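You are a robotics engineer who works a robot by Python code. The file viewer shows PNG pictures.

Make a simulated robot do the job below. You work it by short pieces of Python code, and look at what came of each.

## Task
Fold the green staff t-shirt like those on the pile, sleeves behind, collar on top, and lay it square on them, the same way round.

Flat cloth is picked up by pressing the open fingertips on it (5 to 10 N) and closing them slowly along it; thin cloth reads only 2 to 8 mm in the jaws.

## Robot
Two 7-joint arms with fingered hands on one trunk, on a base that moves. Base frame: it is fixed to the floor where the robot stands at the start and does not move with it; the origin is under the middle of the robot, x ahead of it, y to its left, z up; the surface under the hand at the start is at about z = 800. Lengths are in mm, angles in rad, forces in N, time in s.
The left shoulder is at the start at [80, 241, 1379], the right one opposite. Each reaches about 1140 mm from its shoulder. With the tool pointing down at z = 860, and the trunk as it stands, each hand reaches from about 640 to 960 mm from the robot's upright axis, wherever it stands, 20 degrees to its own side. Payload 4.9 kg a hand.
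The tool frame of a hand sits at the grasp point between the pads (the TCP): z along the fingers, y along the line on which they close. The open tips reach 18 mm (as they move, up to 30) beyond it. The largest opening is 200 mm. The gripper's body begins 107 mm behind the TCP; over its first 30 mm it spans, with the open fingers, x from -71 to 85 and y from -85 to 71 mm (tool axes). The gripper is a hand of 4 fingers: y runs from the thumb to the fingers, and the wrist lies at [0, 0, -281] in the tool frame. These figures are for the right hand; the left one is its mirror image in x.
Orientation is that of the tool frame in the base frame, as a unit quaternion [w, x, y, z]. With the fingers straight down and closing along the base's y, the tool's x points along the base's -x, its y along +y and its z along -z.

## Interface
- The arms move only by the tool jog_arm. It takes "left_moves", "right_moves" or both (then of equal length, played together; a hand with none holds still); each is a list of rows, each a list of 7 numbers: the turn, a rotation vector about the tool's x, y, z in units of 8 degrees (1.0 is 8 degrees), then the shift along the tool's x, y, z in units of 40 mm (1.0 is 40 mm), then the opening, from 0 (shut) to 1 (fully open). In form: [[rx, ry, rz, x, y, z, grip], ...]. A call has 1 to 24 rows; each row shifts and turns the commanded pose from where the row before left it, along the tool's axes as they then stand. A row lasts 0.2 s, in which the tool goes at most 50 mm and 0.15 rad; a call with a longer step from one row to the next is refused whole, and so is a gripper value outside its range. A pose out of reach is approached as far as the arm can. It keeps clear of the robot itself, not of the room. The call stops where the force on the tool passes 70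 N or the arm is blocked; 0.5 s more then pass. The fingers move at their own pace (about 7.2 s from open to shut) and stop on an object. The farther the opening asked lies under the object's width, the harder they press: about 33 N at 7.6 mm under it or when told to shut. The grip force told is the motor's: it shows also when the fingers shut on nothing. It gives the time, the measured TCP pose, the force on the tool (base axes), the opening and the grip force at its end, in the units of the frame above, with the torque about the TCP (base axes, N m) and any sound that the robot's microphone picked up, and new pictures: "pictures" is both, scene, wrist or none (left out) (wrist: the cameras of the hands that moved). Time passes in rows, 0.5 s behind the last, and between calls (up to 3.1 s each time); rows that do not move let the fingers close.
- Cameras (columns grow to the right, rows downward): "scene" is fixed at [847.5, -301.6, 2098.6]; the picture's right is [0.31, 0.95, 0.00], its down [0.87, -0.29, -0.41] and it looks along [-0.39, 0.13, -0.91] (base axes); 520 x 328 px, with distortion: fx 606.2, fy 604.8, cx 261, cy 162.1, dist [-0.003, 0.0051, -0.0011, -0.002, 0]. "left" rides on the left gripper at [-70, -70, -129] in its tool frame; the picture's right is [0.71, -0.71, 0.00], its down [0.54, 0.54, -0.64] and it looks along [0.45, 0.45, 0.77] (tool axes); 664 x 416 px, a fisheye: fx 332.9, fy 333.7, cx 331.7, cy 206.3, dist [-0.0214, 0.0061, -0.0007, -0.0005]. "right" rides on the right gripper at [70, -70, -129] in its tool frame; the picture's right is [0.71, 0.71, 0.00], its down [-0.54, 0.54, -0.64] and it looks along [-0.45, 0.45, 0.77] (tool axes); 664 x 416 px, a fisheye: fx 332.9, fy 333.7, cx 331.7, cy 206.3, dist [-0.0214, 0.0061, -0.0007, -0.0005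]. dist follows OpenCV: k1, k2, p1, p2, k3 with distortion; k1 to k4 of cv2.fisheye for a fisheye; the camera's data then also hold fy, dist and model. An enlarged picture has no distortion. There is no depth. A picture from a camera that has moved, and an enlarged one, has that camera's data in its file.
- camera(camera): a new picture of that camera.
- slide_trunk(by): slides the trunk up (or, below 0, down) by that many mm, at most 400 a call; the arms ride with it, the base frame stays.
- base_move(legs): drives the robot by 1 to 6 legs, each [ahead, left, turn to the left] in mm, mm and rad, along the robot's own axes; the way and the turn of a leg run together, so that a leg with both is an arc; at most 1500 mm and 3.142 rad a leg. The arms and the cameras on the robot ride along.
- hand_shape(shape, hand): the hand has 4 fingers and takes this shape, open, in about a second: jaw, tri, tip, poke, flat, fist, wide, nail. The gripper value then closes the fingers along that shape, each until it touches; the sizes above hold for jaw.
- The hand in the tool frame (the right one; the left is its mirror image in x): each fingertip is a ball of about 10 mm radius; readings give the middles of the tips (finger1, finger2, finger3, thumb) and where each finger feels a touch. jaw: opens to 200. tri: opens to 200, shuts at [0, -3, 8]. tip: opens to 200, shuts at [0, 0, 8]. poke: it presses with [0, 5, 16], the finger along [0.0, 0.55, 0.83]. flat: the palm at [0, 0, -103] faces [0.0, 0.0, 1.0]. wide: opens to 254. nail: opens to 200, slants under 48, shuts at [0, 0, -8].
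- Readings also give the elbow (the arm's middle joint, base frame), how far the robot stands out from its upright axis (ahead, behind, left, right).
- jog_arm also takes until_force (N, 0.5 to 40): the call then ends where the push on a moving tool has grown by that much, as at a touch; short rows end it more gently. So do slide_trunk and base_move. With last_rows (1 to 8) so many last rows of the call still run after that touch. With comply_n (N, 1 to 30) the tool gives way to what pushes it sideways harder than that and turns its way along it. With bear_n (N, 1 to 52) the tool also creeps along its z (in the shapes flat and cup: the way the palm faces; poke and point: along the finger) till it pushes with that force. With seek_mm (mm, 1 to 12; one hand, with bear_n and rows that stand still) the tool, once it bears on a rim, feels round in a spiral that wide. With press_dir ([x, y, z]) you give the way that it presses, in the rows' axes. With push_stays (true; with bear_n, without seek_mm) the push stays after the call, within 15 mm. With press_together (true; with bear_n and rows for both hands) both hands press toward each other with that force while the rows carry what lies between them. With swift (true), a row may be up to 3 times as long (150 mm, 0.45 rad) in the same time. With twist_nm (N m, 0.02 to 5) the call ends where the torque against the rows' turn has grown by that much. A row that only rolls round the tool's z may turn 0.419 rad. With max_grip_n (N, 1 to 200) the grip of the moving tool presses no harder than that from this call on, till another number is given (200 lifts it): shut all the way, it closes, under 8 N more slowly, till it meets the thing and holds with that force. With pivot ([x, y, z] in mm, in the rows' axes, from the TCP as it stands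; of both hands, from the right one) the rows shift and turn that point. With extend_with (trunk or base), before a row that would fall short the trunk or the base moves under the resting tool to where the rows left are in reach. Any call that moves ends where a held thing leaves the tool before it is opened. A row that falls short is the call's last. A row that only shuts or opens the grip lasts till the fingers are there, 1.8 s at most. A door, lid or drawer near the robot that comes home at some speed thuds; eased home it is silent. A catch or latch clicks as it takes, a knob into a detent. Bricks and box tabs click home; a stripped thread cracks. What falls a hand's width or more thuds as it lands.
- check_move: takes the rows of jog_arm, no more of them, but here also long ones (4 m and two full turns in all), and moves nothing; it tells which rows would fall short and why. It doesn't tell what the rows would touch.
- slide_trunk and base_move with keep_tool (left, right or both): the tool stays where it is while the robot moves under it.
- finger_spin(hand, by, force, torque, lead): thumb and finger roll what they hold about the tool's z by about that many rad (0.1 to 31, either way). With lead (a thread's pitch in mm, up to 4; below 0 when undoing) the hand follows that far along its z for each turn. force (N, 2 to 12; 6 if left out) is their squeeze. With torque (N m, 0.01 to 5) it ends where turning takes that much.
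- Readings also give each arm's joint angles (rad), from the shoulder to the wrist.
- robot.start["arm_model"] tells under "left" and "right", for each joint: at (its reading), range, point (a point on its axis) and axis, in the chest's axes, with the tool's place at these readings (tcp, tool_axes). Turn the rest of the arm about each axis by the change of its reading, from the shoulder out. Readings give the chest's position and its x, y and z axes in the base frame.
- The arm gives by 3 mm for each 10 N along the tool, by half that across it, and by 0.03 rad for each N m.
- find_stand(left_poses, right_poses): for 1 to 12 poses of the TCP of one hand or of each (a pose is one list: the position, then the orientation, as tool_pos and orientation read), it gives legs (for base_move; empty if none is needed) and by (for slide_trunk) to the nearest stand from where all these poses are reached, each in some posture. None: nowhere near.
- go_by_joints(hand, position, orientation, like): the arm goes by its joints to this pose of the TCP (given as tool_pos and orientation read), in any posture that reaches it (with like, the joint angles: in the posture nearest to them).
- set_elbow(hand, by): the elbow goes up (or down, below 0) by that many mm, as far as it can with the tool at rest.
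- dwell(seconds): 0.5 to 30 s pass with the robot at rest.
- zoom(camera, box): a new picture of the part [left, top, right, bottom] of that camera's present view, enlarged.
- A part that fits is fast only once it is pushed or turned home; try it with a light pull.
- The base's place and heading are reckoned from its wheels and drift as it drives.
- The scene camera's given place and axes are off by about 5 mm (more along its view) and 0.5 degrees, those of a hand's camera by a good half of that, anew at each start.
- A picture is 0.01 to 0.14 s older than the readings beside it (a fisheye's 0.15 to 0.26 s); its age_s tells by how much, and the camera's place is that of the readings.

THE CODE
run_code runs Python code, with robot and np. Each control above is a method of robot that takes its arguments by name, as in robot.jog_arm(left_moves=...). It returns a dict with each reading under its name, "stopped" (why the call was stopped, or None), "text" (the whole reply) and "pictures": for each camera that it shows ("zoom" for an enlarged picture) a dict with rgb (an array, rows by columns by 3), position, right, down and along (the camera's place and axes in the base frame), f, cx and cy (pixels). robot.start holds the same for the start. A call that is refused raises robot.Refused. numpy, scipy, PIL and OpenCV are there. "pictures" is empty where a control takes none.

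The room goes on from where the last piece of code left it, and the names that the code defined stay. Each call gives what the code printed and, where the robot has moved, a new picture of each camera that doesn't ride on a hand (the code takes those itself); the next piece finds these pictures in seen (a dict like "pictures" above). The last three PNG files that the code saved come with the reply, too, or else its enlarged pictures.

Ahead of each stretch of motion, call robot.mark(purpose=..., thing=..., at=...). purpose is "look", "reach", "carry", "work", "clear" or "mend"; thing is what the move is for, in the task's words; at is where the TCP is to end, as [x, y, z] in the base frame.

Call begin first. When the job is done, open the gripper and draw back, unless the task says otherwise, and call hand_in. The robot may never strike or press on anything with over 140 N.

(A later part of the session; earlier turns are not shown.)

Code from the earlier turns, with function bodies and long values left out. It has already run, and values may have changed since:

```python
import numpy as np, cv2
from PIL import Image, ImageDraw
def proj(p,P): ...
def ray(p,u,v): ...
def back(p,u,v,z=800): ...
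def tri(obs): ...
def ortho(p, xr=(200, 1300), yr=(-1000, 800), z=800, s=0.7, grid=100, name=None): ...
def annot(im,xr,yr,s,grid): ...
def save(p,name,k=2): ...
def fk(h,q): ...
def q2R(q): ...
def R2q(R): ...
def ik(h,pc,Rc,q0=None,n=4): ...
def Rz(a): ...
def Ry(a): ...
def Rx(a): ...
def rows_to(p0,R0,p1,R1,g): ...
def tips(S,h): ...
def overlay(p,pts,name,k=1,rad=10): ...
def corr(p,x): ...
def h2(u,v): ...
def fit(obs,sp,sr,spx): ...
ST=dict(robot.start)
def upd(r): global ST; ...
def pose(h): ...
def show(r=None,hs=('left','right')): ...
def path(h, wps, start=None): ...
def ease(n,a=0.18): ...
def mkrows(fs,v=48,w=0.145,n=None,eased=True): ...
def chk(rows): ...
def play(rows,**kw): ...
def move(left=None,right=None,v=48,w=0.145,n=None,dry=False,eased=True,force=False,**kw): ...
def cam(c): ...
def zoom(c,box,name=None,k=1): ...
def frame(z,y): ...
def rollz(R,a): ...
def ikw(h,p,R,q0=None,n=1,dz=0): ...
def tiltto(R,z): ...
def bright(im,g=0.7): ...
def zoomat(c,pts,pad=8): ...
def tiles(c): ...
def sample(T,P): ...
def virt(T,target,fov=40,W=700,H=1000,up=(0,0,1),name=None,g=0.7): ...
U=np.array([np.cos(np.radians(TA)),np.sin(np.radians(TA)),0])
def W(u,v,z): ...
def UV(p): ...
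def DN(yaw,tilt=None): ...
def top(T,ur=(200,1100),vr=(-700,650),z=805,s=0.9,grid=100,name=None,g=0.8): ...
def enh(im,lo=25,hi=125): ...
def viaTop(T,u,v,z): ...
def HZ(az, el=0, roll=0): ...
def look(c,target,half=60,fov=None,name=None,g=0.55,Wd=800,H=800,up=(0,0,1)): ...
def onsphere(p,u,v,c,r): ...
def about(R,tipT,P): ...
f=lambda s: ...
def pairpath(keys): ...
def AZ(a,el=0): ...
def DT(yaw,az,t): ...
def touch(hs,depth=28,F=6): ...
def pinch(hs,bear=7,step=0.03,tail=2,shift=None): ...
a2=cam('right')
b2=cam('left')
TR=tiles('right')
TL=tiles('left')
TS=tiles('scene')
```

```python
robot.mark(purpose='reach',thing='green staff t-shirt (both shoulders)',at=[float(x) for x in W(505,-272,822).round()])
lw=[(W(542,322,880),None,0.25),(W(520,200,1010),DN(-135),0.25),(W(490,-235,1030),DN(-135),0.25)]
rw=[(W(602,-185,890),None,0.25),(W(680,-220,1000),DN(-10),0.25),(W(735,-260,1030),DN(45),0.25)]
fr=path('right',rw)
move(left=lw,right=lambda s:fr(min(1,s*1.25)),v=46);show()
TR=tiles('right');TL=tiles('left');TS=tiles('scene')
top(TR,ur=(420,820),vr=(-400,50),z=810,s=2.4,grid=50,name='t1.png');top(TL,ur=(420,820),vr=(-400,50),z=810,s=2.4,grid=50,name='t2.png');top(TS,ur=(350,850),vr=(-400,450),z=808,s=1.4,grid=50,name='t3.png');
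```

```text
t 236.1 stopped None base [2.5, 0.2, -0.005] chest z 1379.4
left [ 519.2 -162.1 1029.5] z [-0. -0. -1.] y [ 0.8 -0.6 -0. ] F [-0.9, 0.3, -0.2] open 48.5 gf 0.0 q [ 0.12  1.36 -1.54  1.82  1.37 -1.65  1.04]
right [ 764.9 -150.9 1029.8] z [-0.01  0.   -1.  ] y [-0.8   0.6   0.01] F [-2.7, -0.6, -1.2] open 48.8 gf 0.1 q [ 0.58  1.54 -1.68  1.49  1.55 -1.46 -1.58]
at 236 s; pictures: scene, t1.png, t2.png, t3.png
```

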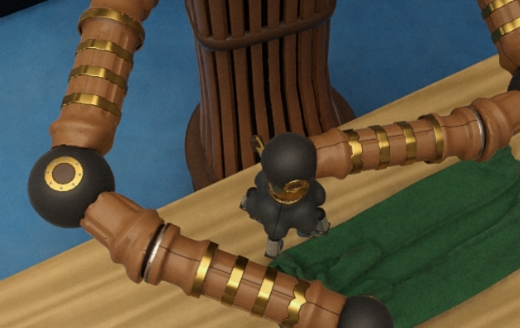

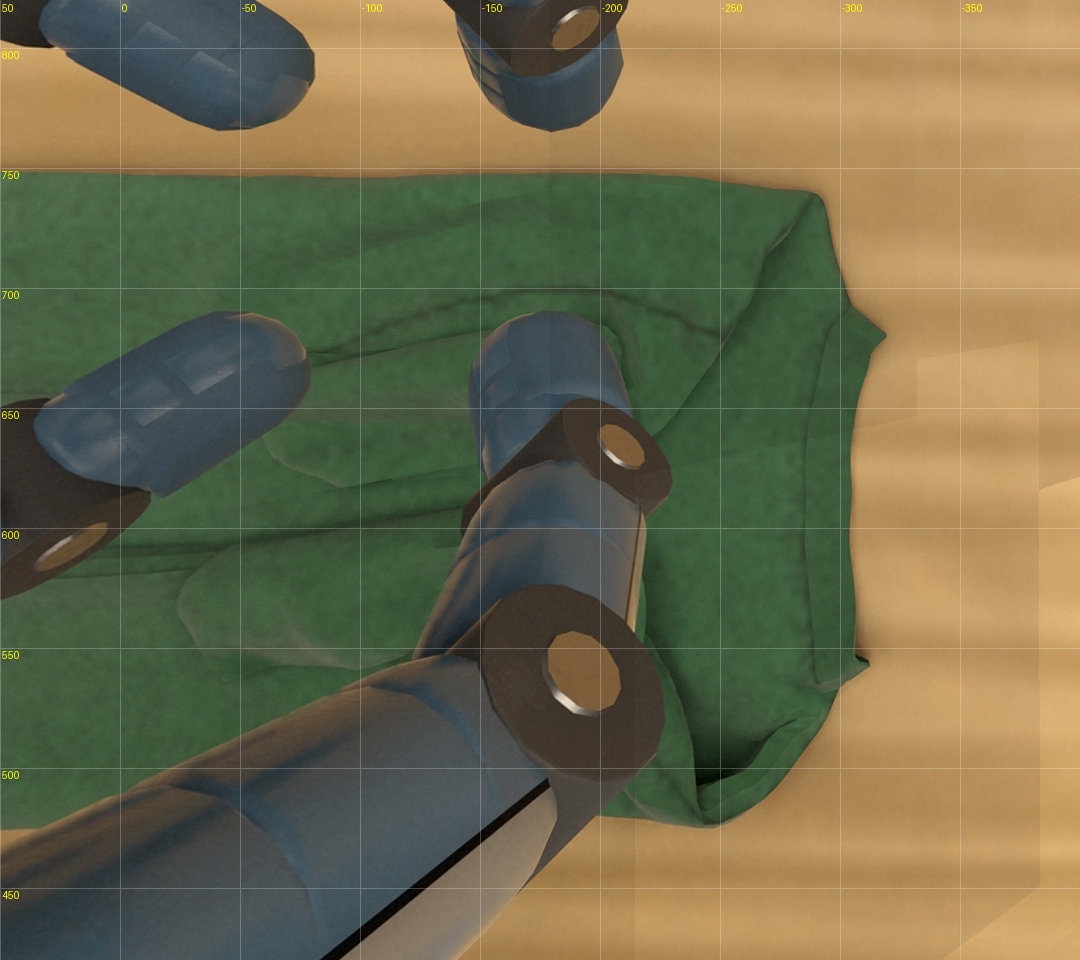

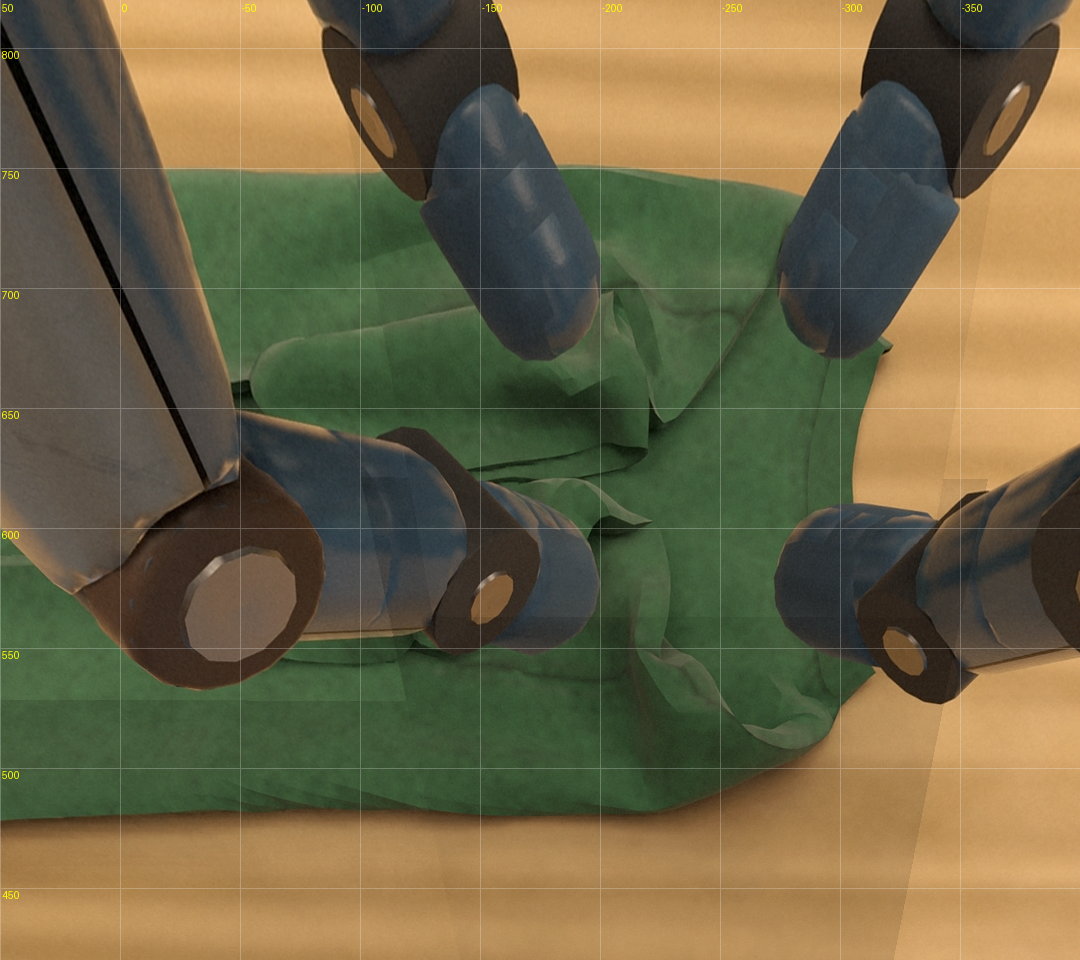

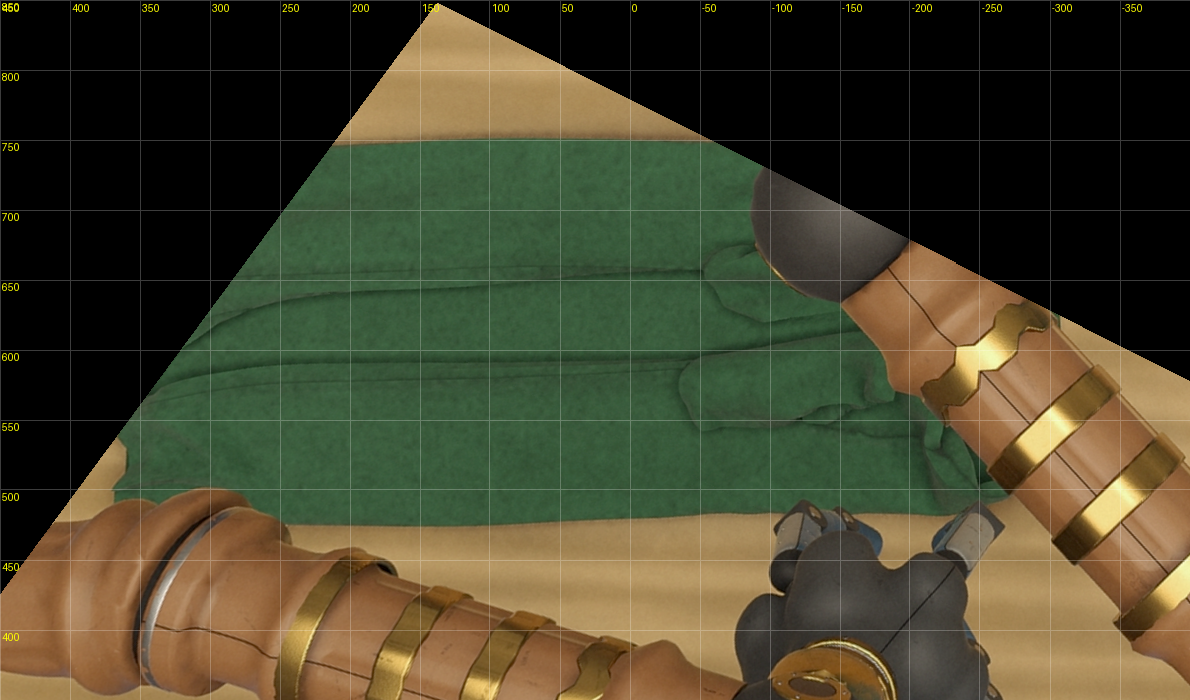

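```python
move(left=[(W(502,-264,910),DN(-135),0.25),(W(505,-266,845),DN(-135),0.25)],right=[(W(722,-273,910),DN(45),0.25),(W(719,-274,845),DN(45),0.25)],v=36)
touch(['left','right'],depth=32);show();a1=cam('right');b1=cam('left')
Image.fromarray(bright(np.hstack([b1['rgb'],a1['rgb']]))).save('r.png')
look('left',W(510,-265,815),75,name='v1.png',up=U);look('right',W(715,-270,815),75,name='v2.png',up=U);
```

```text
STOPPED stopped in row 8 (right hand): the force on the tool changed by as much as was asked; the commanded pose now lies on the row's line, as far along as the tool got
t 240.0 stopped stopped in row 8 (right hand): the force on the tool changed by as much as was asked; the commanded pose now lies on the row's line, as far along as the tool got base [2.5, 0.2, -0.005] chest z 1379.3
left [ 538.4 -189.7  822.6] z [ 0.  0. -1.] y [ 0.8  -0.59  0.  ] F [-0.2, 0.1, 0.1] open 48.8 gf 0.1 q [ 0.04  1.15 -1.73  1.52  1.14 -1.41  0.92]
right [ 751.6 -168.2  823. ] z [-0.  0. -1.] y [-0.8   0.59  0.  ] F [-1.2, -0.3, 2.4] open 50.3 gf 0.1 q [ 0.56  1.3  -1.86  1.35  1.35 -1.24 -1.64]
at 240 s; pictures: scene, r.png, v1.png, v2.png
```

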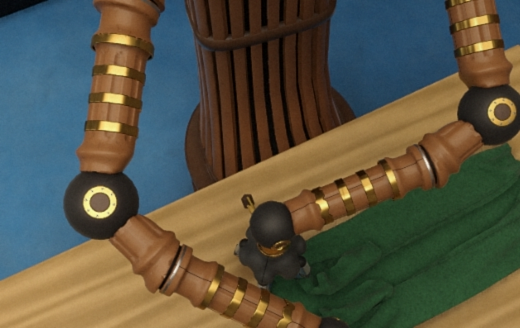

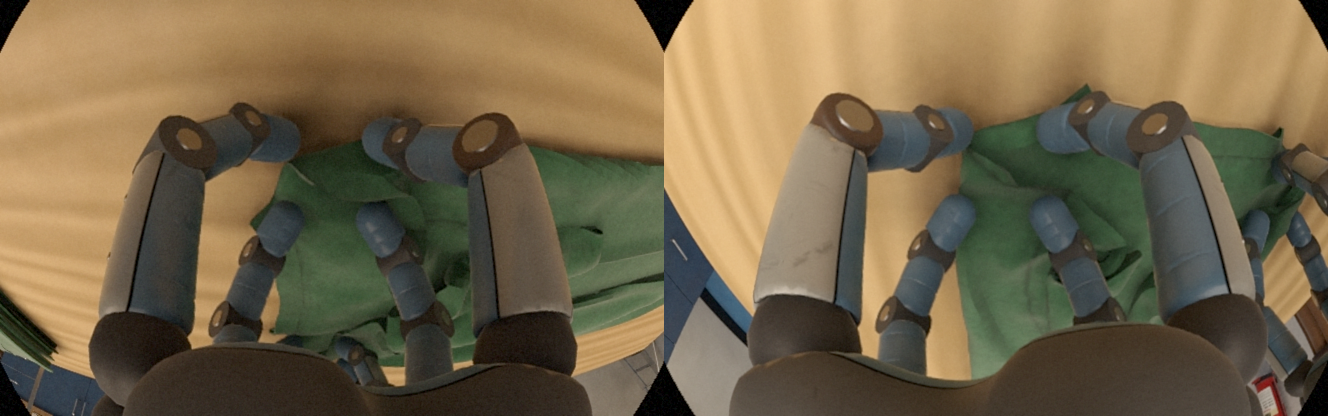

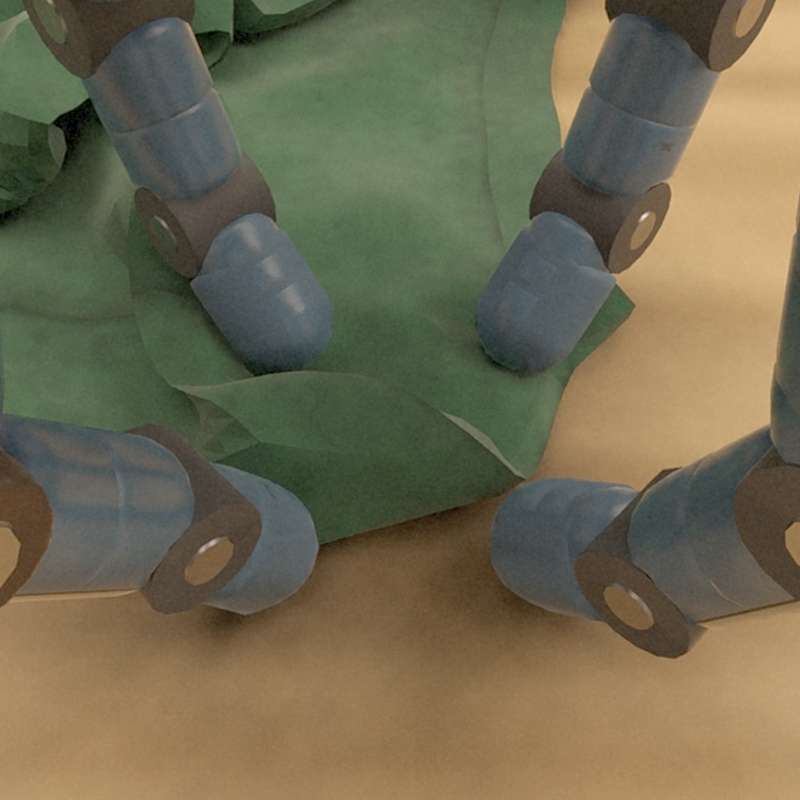

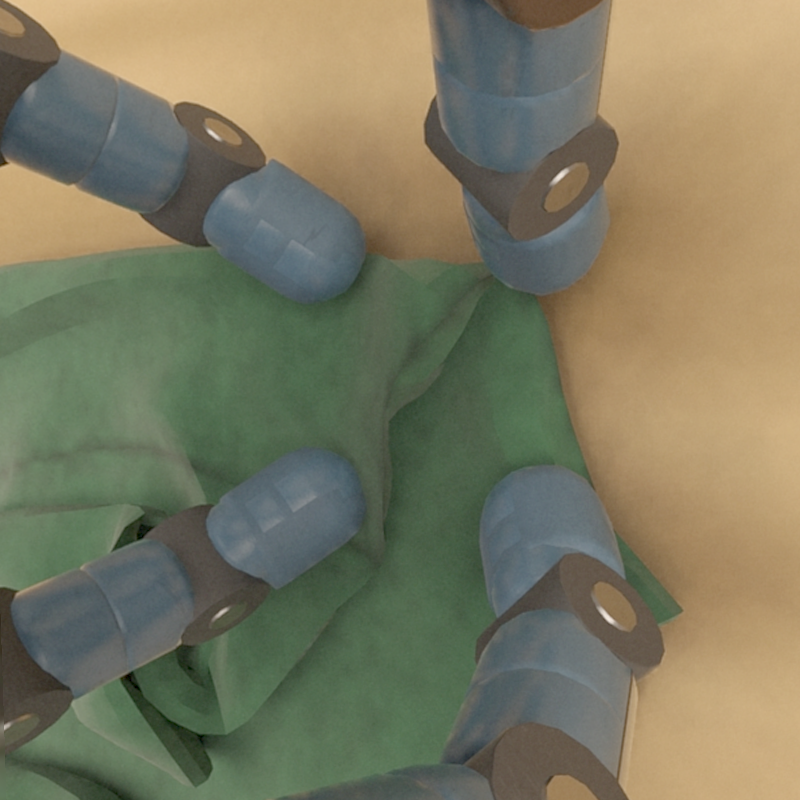

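```python
pinch(['left','right'],bear=8,shift={'left':W(7,0,0),'right':W(-7,0,0)});show();print(UV(pose('left')[0]),UV(pose('right')[0]));print(ST['left_fingertips'],ST['right_fingertips'])
look('left',W(530,-265,815),90,name='v1.png',up=U);look('right',W(700,-270,815),90,name='v2.png',up=U);
```

```text
t 244.4 stopped None base [2.5, 0.2, -0.005] chest z 1379.5
left [ 544.7 -189.4  815.6] z [ 0.  0. -1.] y [ 0.8  -0.59  0.  ] F [-2.3, 1.1, 8.4] open 27.0 gf 32.6 q [ 0.03  1.14 -1.72  1.49  1.14 -1.4   0.89]
right [ 746.1 -169.1  816.2] z [ 0.  0. -1.] y [-0.8  0.6 -0. ] F [0.2, -0.4, 8.2] open 28.1 gf 33.3 q [ 0.57  1.29 -1.86  1.36  1.33 -1.23 -1.63]
[ 511.7 -266.   815.6] [ 713.9 -275.   816.2]
[[-9.4, -4.9, 1.2], [0.4, 10.9, 1.4], [14.2, 0.7, 2.1], [-0.1, -14.2, 2.9]] [[9.3, -0.9, -0.5], [0.2, 12.9, 2.4], [-13.2, -0.2, 2.6], [0.6, -14.7, 3.0]]
at 246 s; pictures: scene, v1.png, v2.png
```

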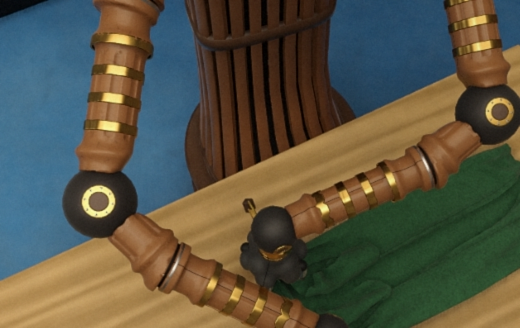

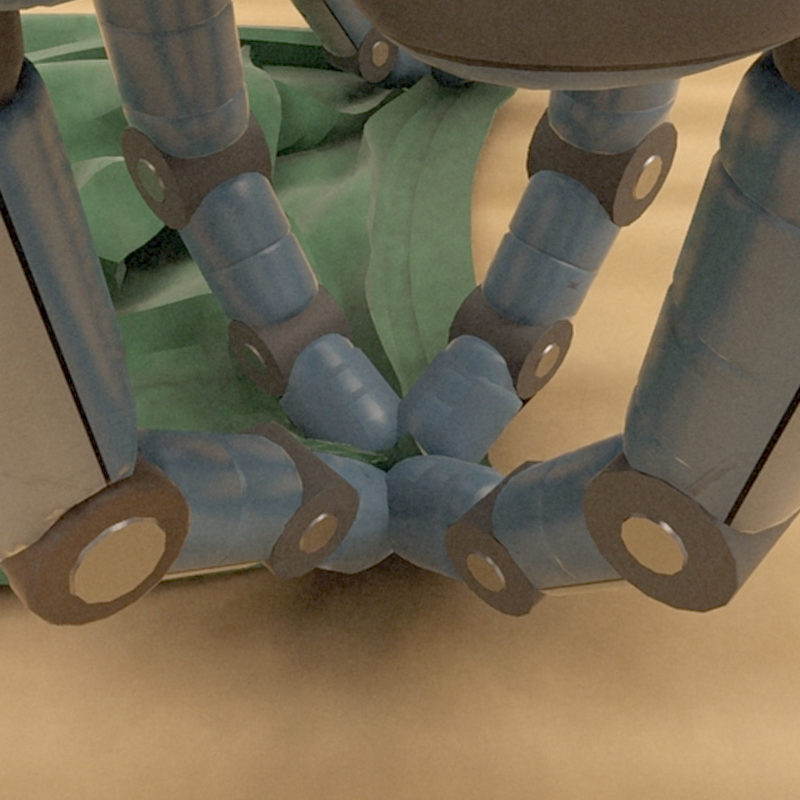

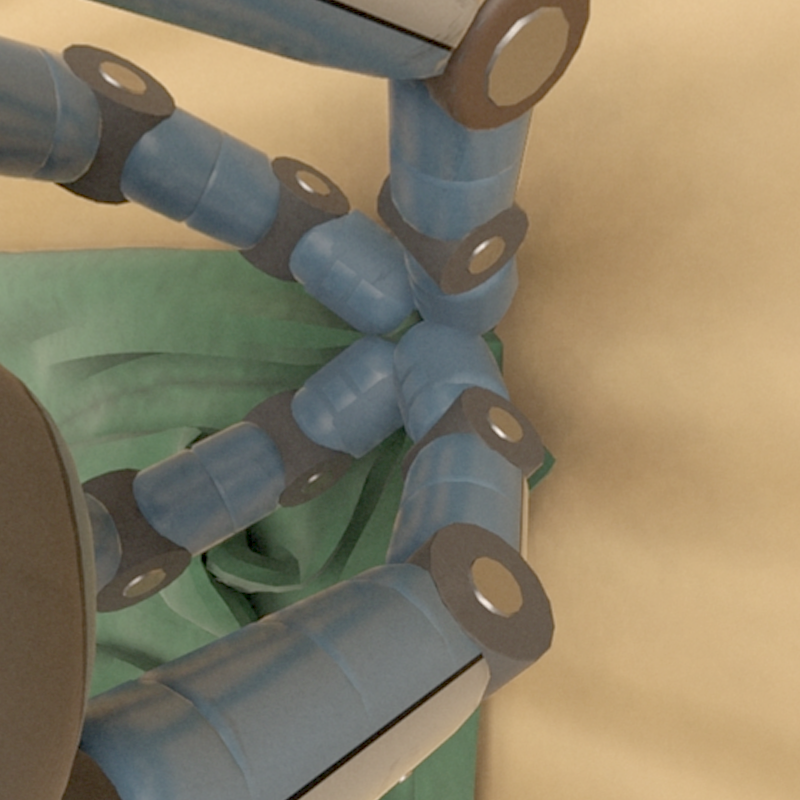

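```python
robot.mark(purpose='carry',thing='green staff t-shirt (lift the strip by the shoulders)',at=[float(x) for x in W(512,-180,1010).round()])
move(left=[(W(512,-260,860),None,0),(W(513,-180,1010),None,0)],right=[(W(713,-269,860),None,0),(W(712,-189,1010),None,0)],v=20);show()
print(ST['left_fingertips'],ST['right_fingertips'])
TR=tiles('right');TL=tiles('left')
virt(TR,W(620,-170,920),fov=80,W=1000,H=900,name='v1.png',g=0.6);virt(TL,W(600,-150,920),fov=80,W=1000,H=900,name='v2.png',g=0.6);
```

```text
t 248.9 stopped None base [2.5, 0.2, -0.005] chest z 1379.3
left [ 534.4 -103.2 1007. ] z [ 0. -0. -1.] y [ 0.8  -0.59  0.  ] F [-1.4, 0.1, -1.5] open 26.6 gf 32.4 q [ 0.26  1.33 -1.58  1.89  1.33 -1.64  0.99]
right [ 730.4  -82.2 1006.3] z [ 0. -0. -1.] y [-0.8   0.59 -0.  ] F [-0.5, -2.2, -1.8] open 27.8 gf 32.9 q [ 0.5   1.49 -1.68  1.57  1.48 -1.46 -1.44]
[[-9.4, -4.9, 1.2], [0.4, 10.9, 1.4], [13.6, 1.1, 3.1], [-0.1, -14.2, 2.9]] [[8.3, -0.3, 0.4], [0.8, 12.1, 1.9], [-13.2, -0.2, 2.6], [0.1, -13.5, 2.3]]
at 251 s; pictures: scene, v1.png, v2.png
```

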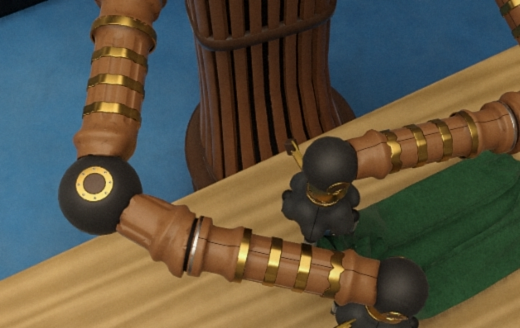

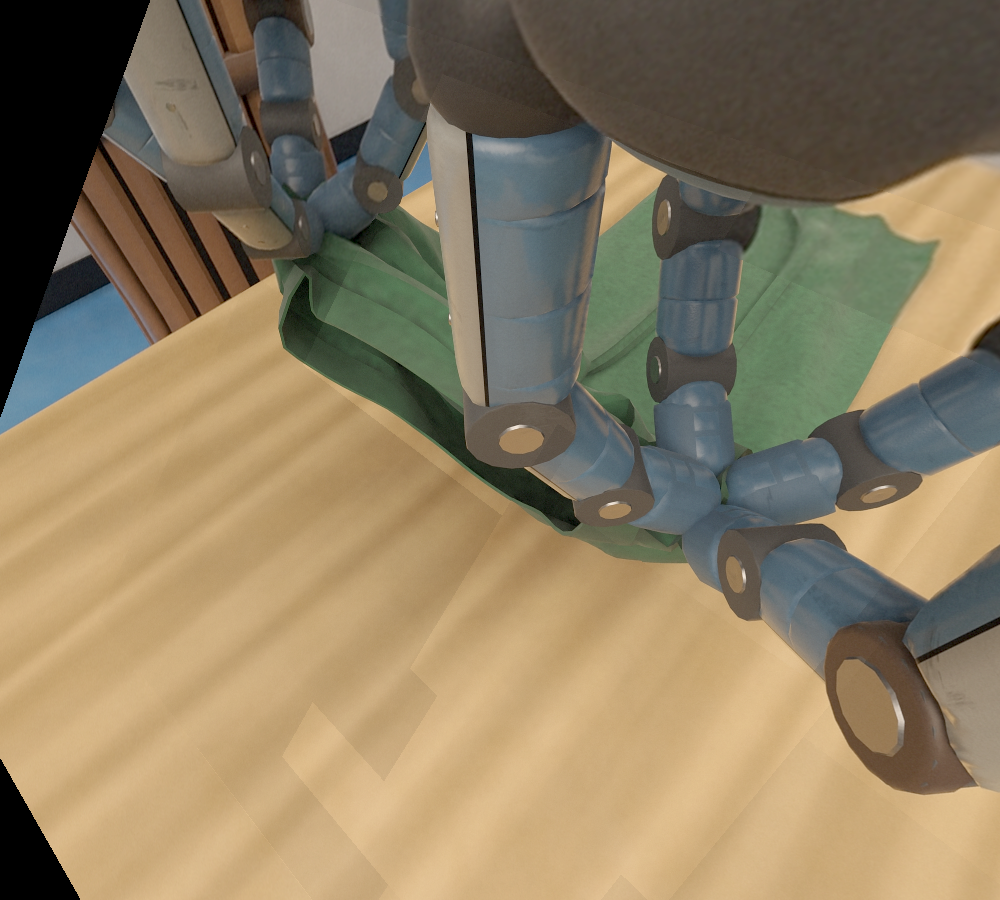

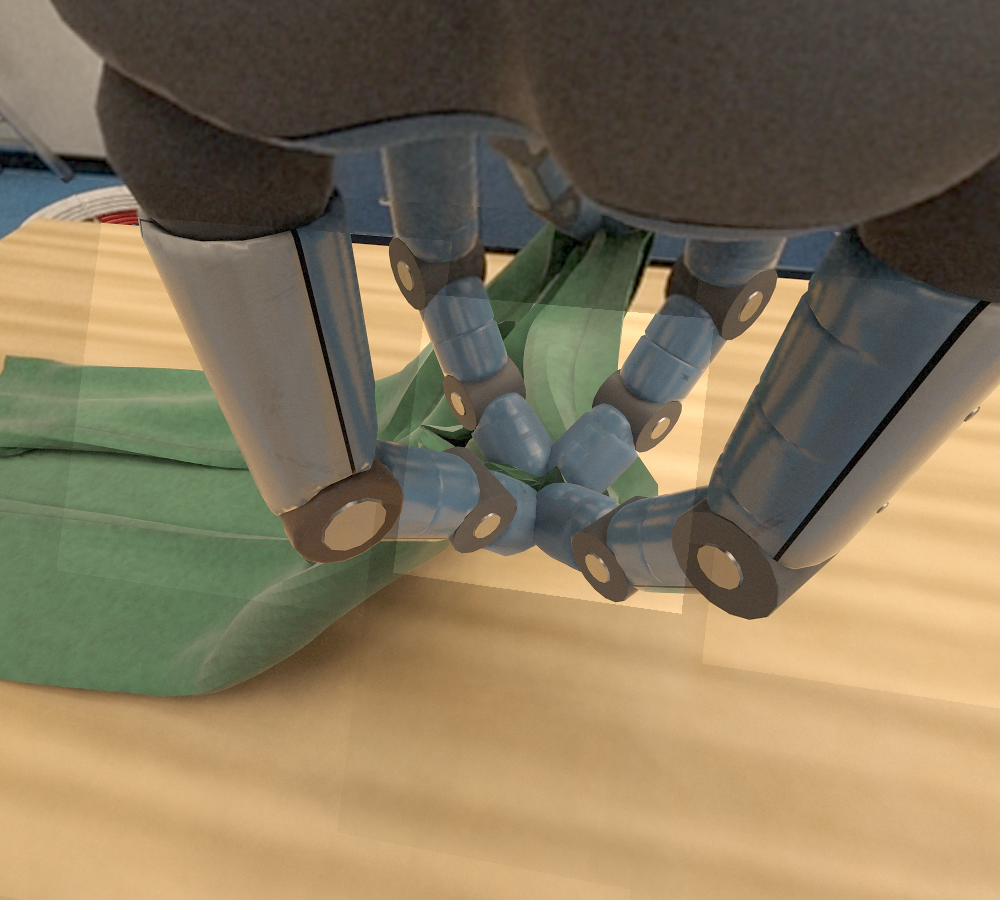

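```python
print(np.linalg.norm(pose('left')[0]-pose('right')[0]))
KL=[(W(612,-50,1230),AZ(0),198,DT(-135,0,0),DT(45,0,0)),
    (W(615,40,1440),AZ(-15),198,DT(-150,-20,25),DT(30,10,25)),
    (W(620,-40,1560),AZ(-55),198,DT(-190,-20,40),DT(-10,10,40)),
    (W(630,-130,1580),AZ(-85),198,DT(-220,-15,43),DT(-40,10,43))]
ql,qr=ST['left_joint angles'],ST['right_joint angles']
for c,e,L,a_,b_ in KL:
    A=ikw('left',c-e*L/2,a_,ql);B=ikw('right',c+e*L/2,b_,qr);ql,qr=A[1],B[1];print(UV(c),A,B)
move(**pairpath(KL),v=32,w=0.1,dry=True)
```

```text
197.12303264712625
[ 612.  -50. 1230.] (np.float64(0.0), array([ 0.49,  1.55, -1.24,  2.1 ,  1.72, -1.87,  0.98]), 0.14) (np.float64(0.0), array([ 0.25,  1.72, -1.45,  1.42,  1.7 , -1.71, -1.32]), 0.3)
[ 615.   40. 1440.] (np.float64(0.0), array([ 0.77,  1.75, -0.76,  2.25,  1.8 , -1.97,  0.63]), 0.04) (np.float64(0.0), array([ 0.23,  1.93, -1.24,  1.53,  1.55, -1.68, -0.9 ]), 0.23)
[ 620.  -40. 1560.] (np.float64(0.0), array([ 0.73,  1.88, -0.66,  2.1 ,  1.64, -1.94, -0.19]), 0.06) (np.float64(0.0), array([ 0.56,  1.94, -0.94,  1.77,  1.49, -1.7 , -0.27]), 0.23)
[ 630. -130. 1580.] (np.float64(0.0), array([ 0.61,  1.98, -0.84,  1.93,  1.49, -1.86, -0.78]), 0.14) (np.float64(0.0), array([ 0.77,  1.85, -0.78,  1.89,  1.52, -1.74,  0.15]), 0.27)
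rows 38 ok
at 251 s; pictures: scene
```

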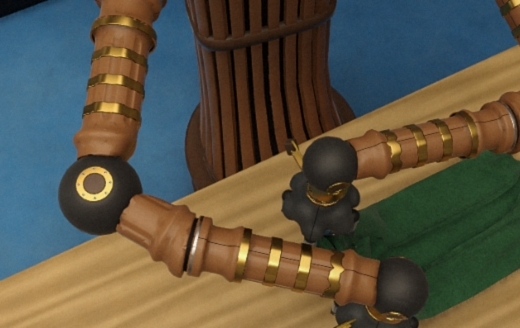

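```python
robot.mark(purpose='carry',thing='green staff t-shirt (to the pile)',at=[float(x) for x in (KL[-1][0]-KL[-1][1]*99).round()])
move(**pairpath(KL),v=32,w=0.1);show()
upd(robot.dwell(seconds=1))
TR=tiles('right');TL=tiles('left')
virt(TR,W(630,-130,1200),fov=60,W=900,H=900,up=U,name='v1.png',g=0.6);virt(TL,W(630,-130,1200),fov=60,W=900,H=900,up=U,name='v2.png',g=0.6)
S1=zoom('scene',[170,90,520,328]);save(bright(S1['rgb'],0.6),'z1.png',2)
```

```text
t 260.7 stopped None base [2.5, 0.2, -0.005] chest z 1379.5
left [ 620.2   55.3 1580.3] z [ 0.68 -0.08 -0.73] y [-0.41 -0.86 -0.29] F [0.5, 0.1, -2.5] open 25.5 gf 32.9 q [ 0.67  2.06 -0.88  1.94  1.55 -1.78 -0.76]
right [ 664.  -133.  1579.4] z [ 0.65  0.21 -0.73] y [0.33 0.79 0.52] F [0.4, -2.6, -0.2] open 26.3 gf 32.7 q [ 0.8   1.89 -0.8   1.89  1.56 -1.7   0.16]
at 262 s; pictures: scene, v1.png, v2.png, z1.png
```

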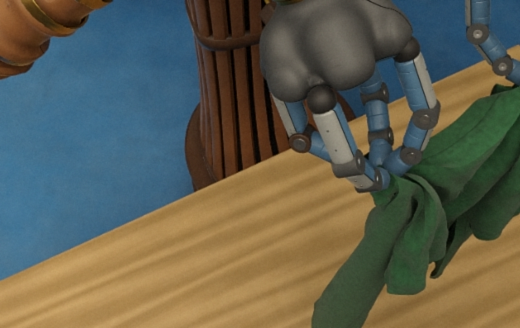

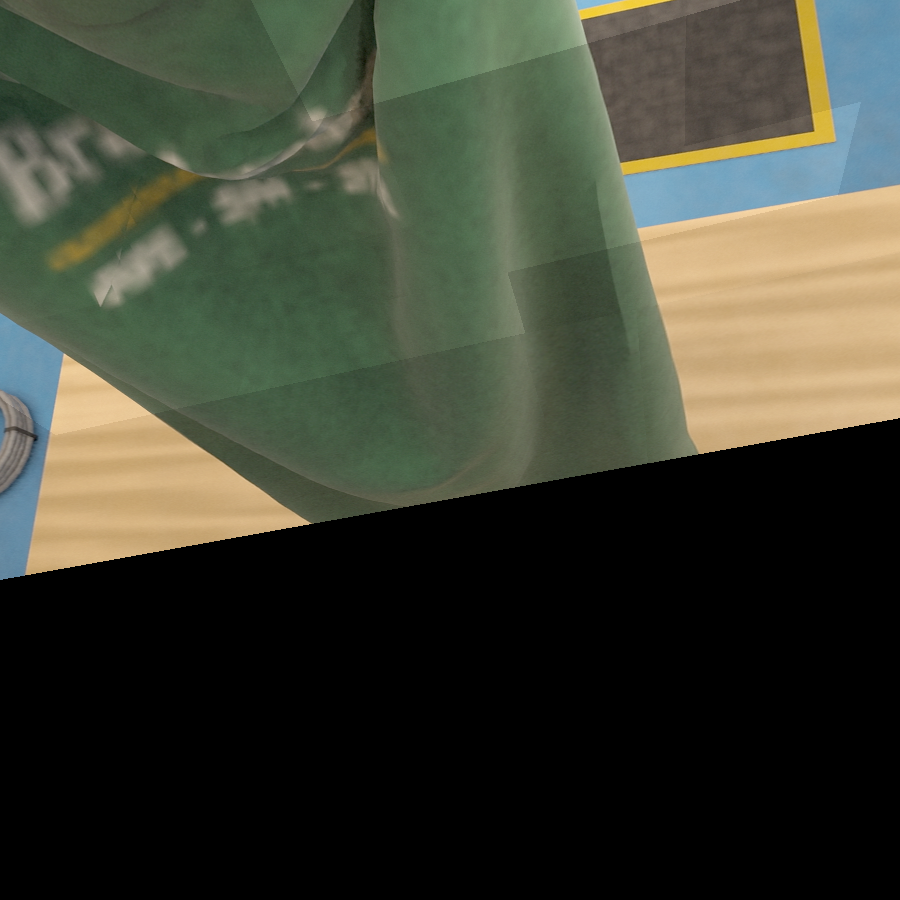

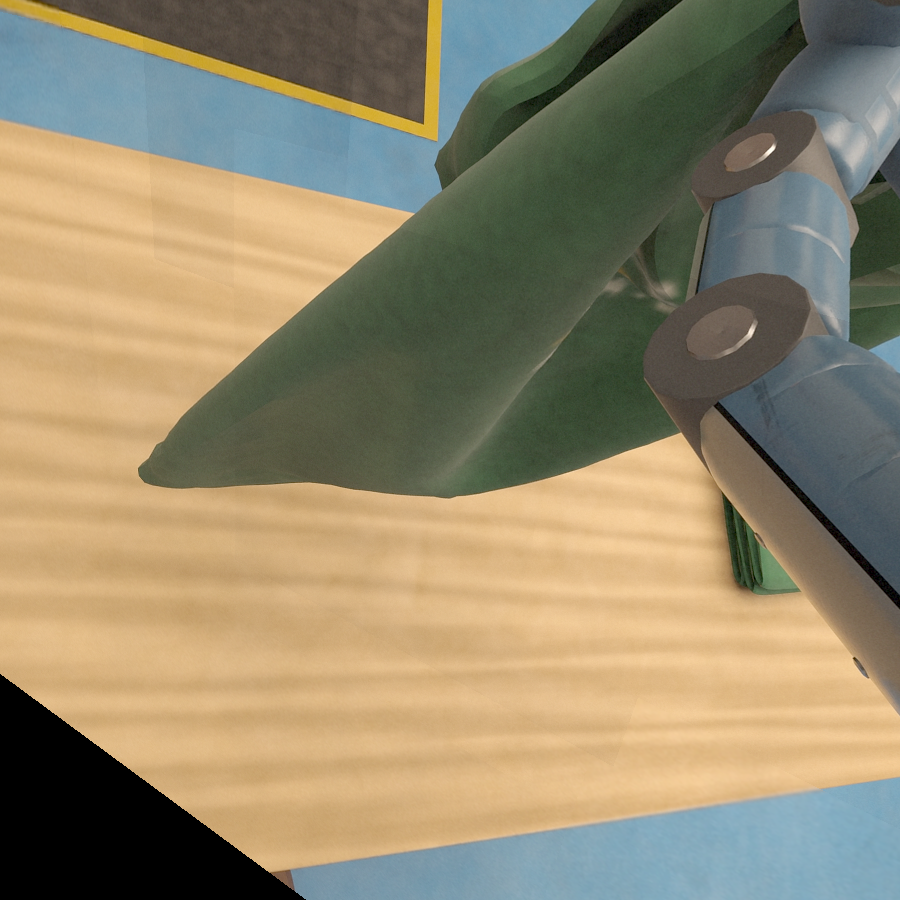

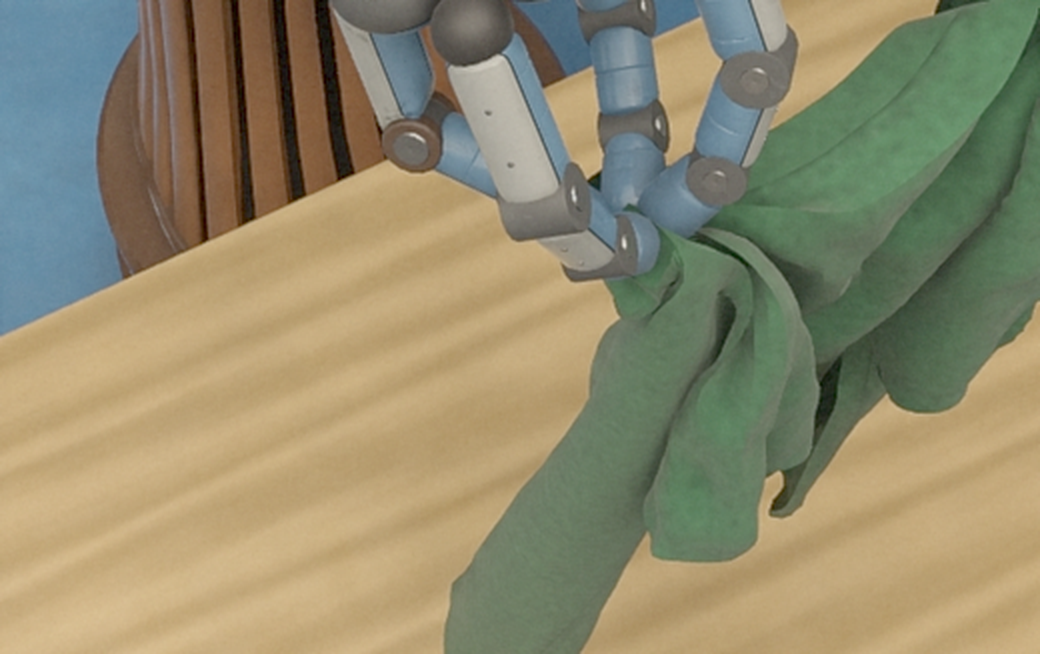

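```python
V1=virt(TR,W(630,-130,1200),fov=60,W=900,H=900,up=U,g=0.6);V2=virt(TL,W(630,-130,1200),fov=60,W=900,H=900,up=U,g=0.6)
print(UV(V1['position']),UV(V2['position']),UV(S1['position']))
for z in (950,1050,1150,1250): print(z,'left corner',UV(back(V2,140,470,z)),'mid',UV(back(V2,450,497,z)),'scene right',UV(back(S1,225,300,z)),UV(back(S1,390,257,z)))
w=zoom('left',[0,0,664,416]);save(bright(w['rgb'],0.6),'z2.png',1.4)
w=zoom('right',[0,0,664,416]);save(bright(w['rgb'],0.6),'z3.png',1.4)
S2=zoom('scene',[290,200,520,328]);save(bright(S2['rgb'],0.6),'z1.png',2)
```

```text
[ 482.3 -251.7 1610.9] [ 535.2   84.3 1652.2] [ 791.2 -423.2 2096.9]
950 left corner [641.5  42.4 950. ] mid [ 634.4 -248.5  950. ] scene right [ 641.  -247.5  950. ] [691.9 -13.8 950. ]
1050 left corner [ 626.4   48.4 1050. ] mid [ 620.3 -201.1 1050. ] scene right [ 654.1 -262.8 1050. ] [ 700.6  -49.5 1050. ]
1150 left corner [ 611.3   54.3 1150. ] mid [ 606.2 -153.7 1150. ] scene right [ 667.2 -278.1 1150. ] [ 709.2  -85.2 1150. ]
1250 left corner [ 596.1   60.3 1250. ] mid [ 592.  -106.3 1250. ] scene right [ 680.3 -293.4 1250. ] [ 717.9 -120.9 1250. ]
at 262 s; pictures: z2.png, z3.png, z1.png
```

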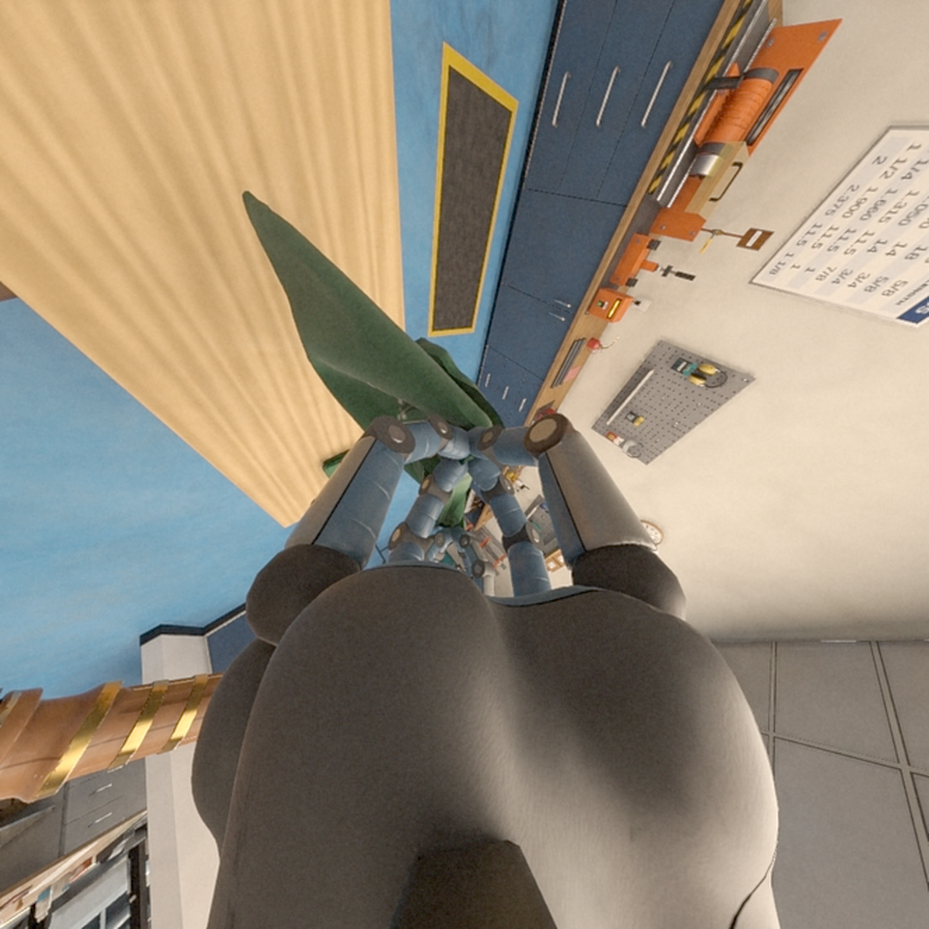

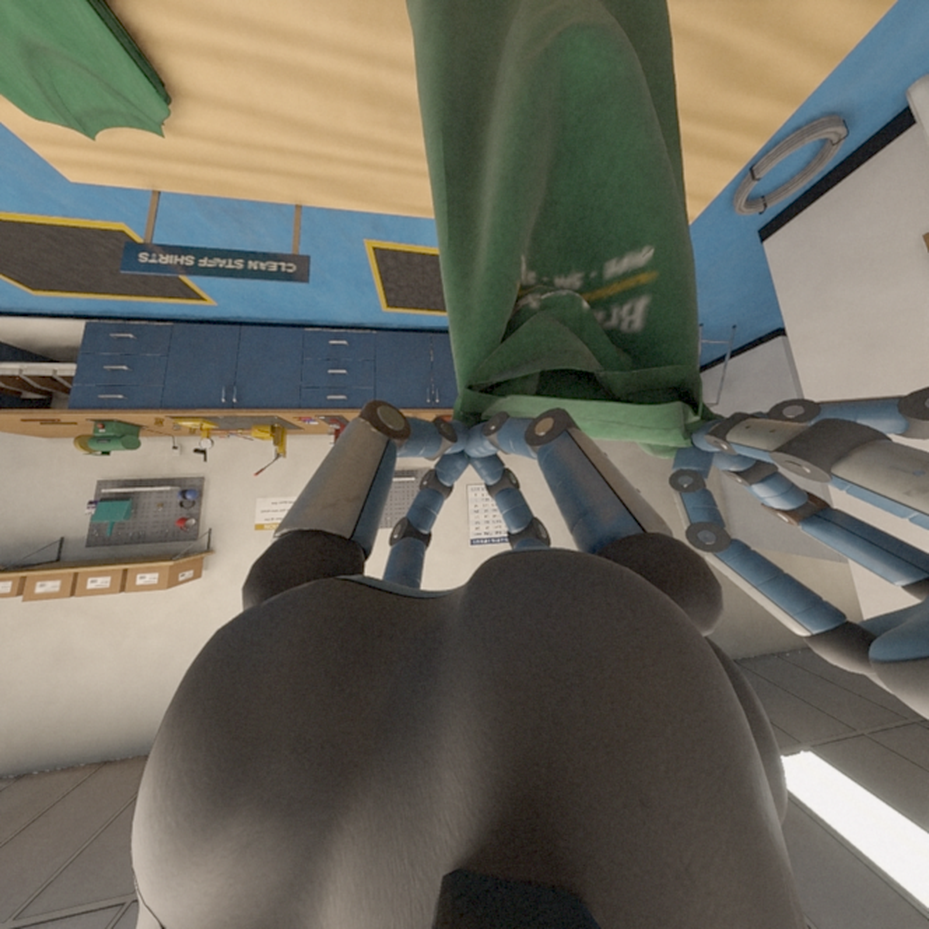

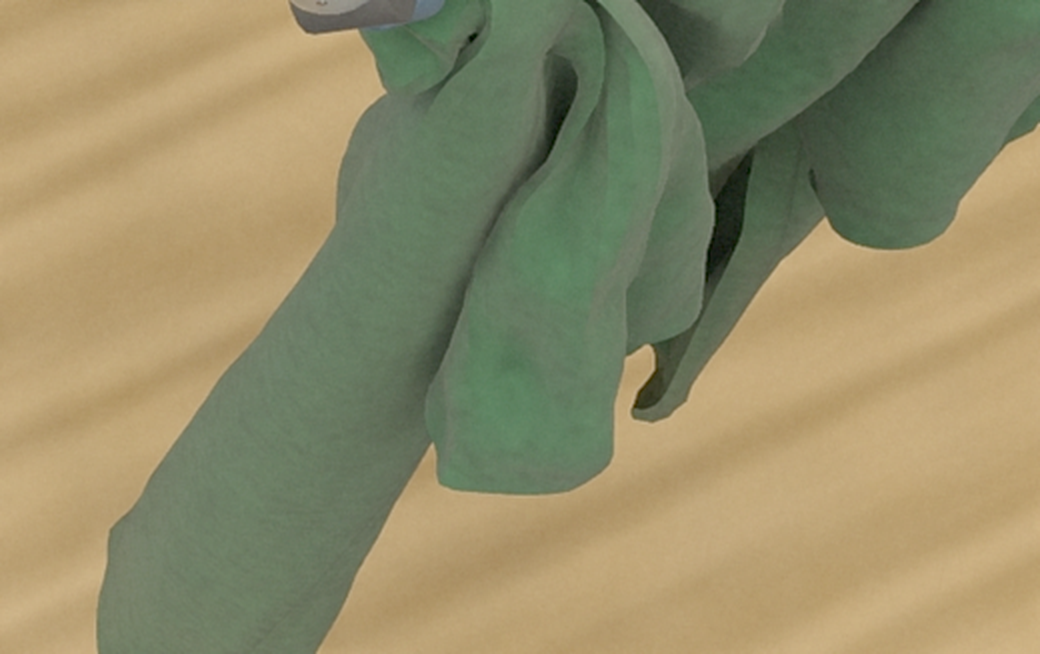

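```python
robot.mark(purpose='carry',thing='green staff t-shirt (to the pile)',at=[float(x) for x in W(620,-790,1580).round()])
r=upd(robot.base_move(legs=[[60,-850,0.15]]));show();print(r['text'][-400:])
print(UV(pose('left')[0]),UV(pose('right')[0]),UV(list(ST['robot x, y, heading'][:2])+[0]))
TR=tiles('right');TL=tiles('left')
top(TL,ur=(450,1100),vr=(-1200,-550),z=852,s=1.4,grid=50,name='t1.png');top(TR,ur=(450,1100),vr=(-1200,-550),z=852,s=1.4,grid=50,name='t2.png');
```

```text
t 266.9 stopped None base [119.2, -825.4, 0.156] chest z 1379.5
left [ 724.  -670.9 1580.2] z [ 0.68  0.03 -0.73] y [-0.28 -0.92 -0.29] F [-0.8, 0.7, -2.9] open 25.5 gf 32.5 q [ 0.67  2.06 -0.88  1.93  1.55 -1.78 -0.77]
right [ 796.  -849.9 1579.5] z [ 0.6   0.31 -0.73] y [0.2  0.83 0.52] F [-0.5, -2.2, 0.0] open 26.3 gf 32.9 q [ 0.8   1.89 -0.8   1.9   1.56 -1.7   0.16]
.2, 3.2], [0.1, -13.5, 2.3]]
right_joint angles: [0.803, 1.892, -0.796, 1.895, 1.557, -1.695, 0.159]
right_elbow: [586.0, -1276.0, 1548.0]
trunk travel left (down, up): [-398.0, 442.0]
robot x, y, heading: [119.2, -825.4, 0.156]
stands out: [700.0, 300.0, 540.0, 600.0]
chest position: [125.9, -822.6, 1379.5]
chest axes: [[0.9877, 0.1561, -0.0043], [-0.1561, 0.9877, -0.0006], [0.0042, 0.0013, 1.0]]
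[ 619.6 -768.4 1580.2] [ 665.  -955.9 1579.5] [  -1.2 -834.     0. ]
at 269 s; pictures: scene, t1.png, t2.png
```

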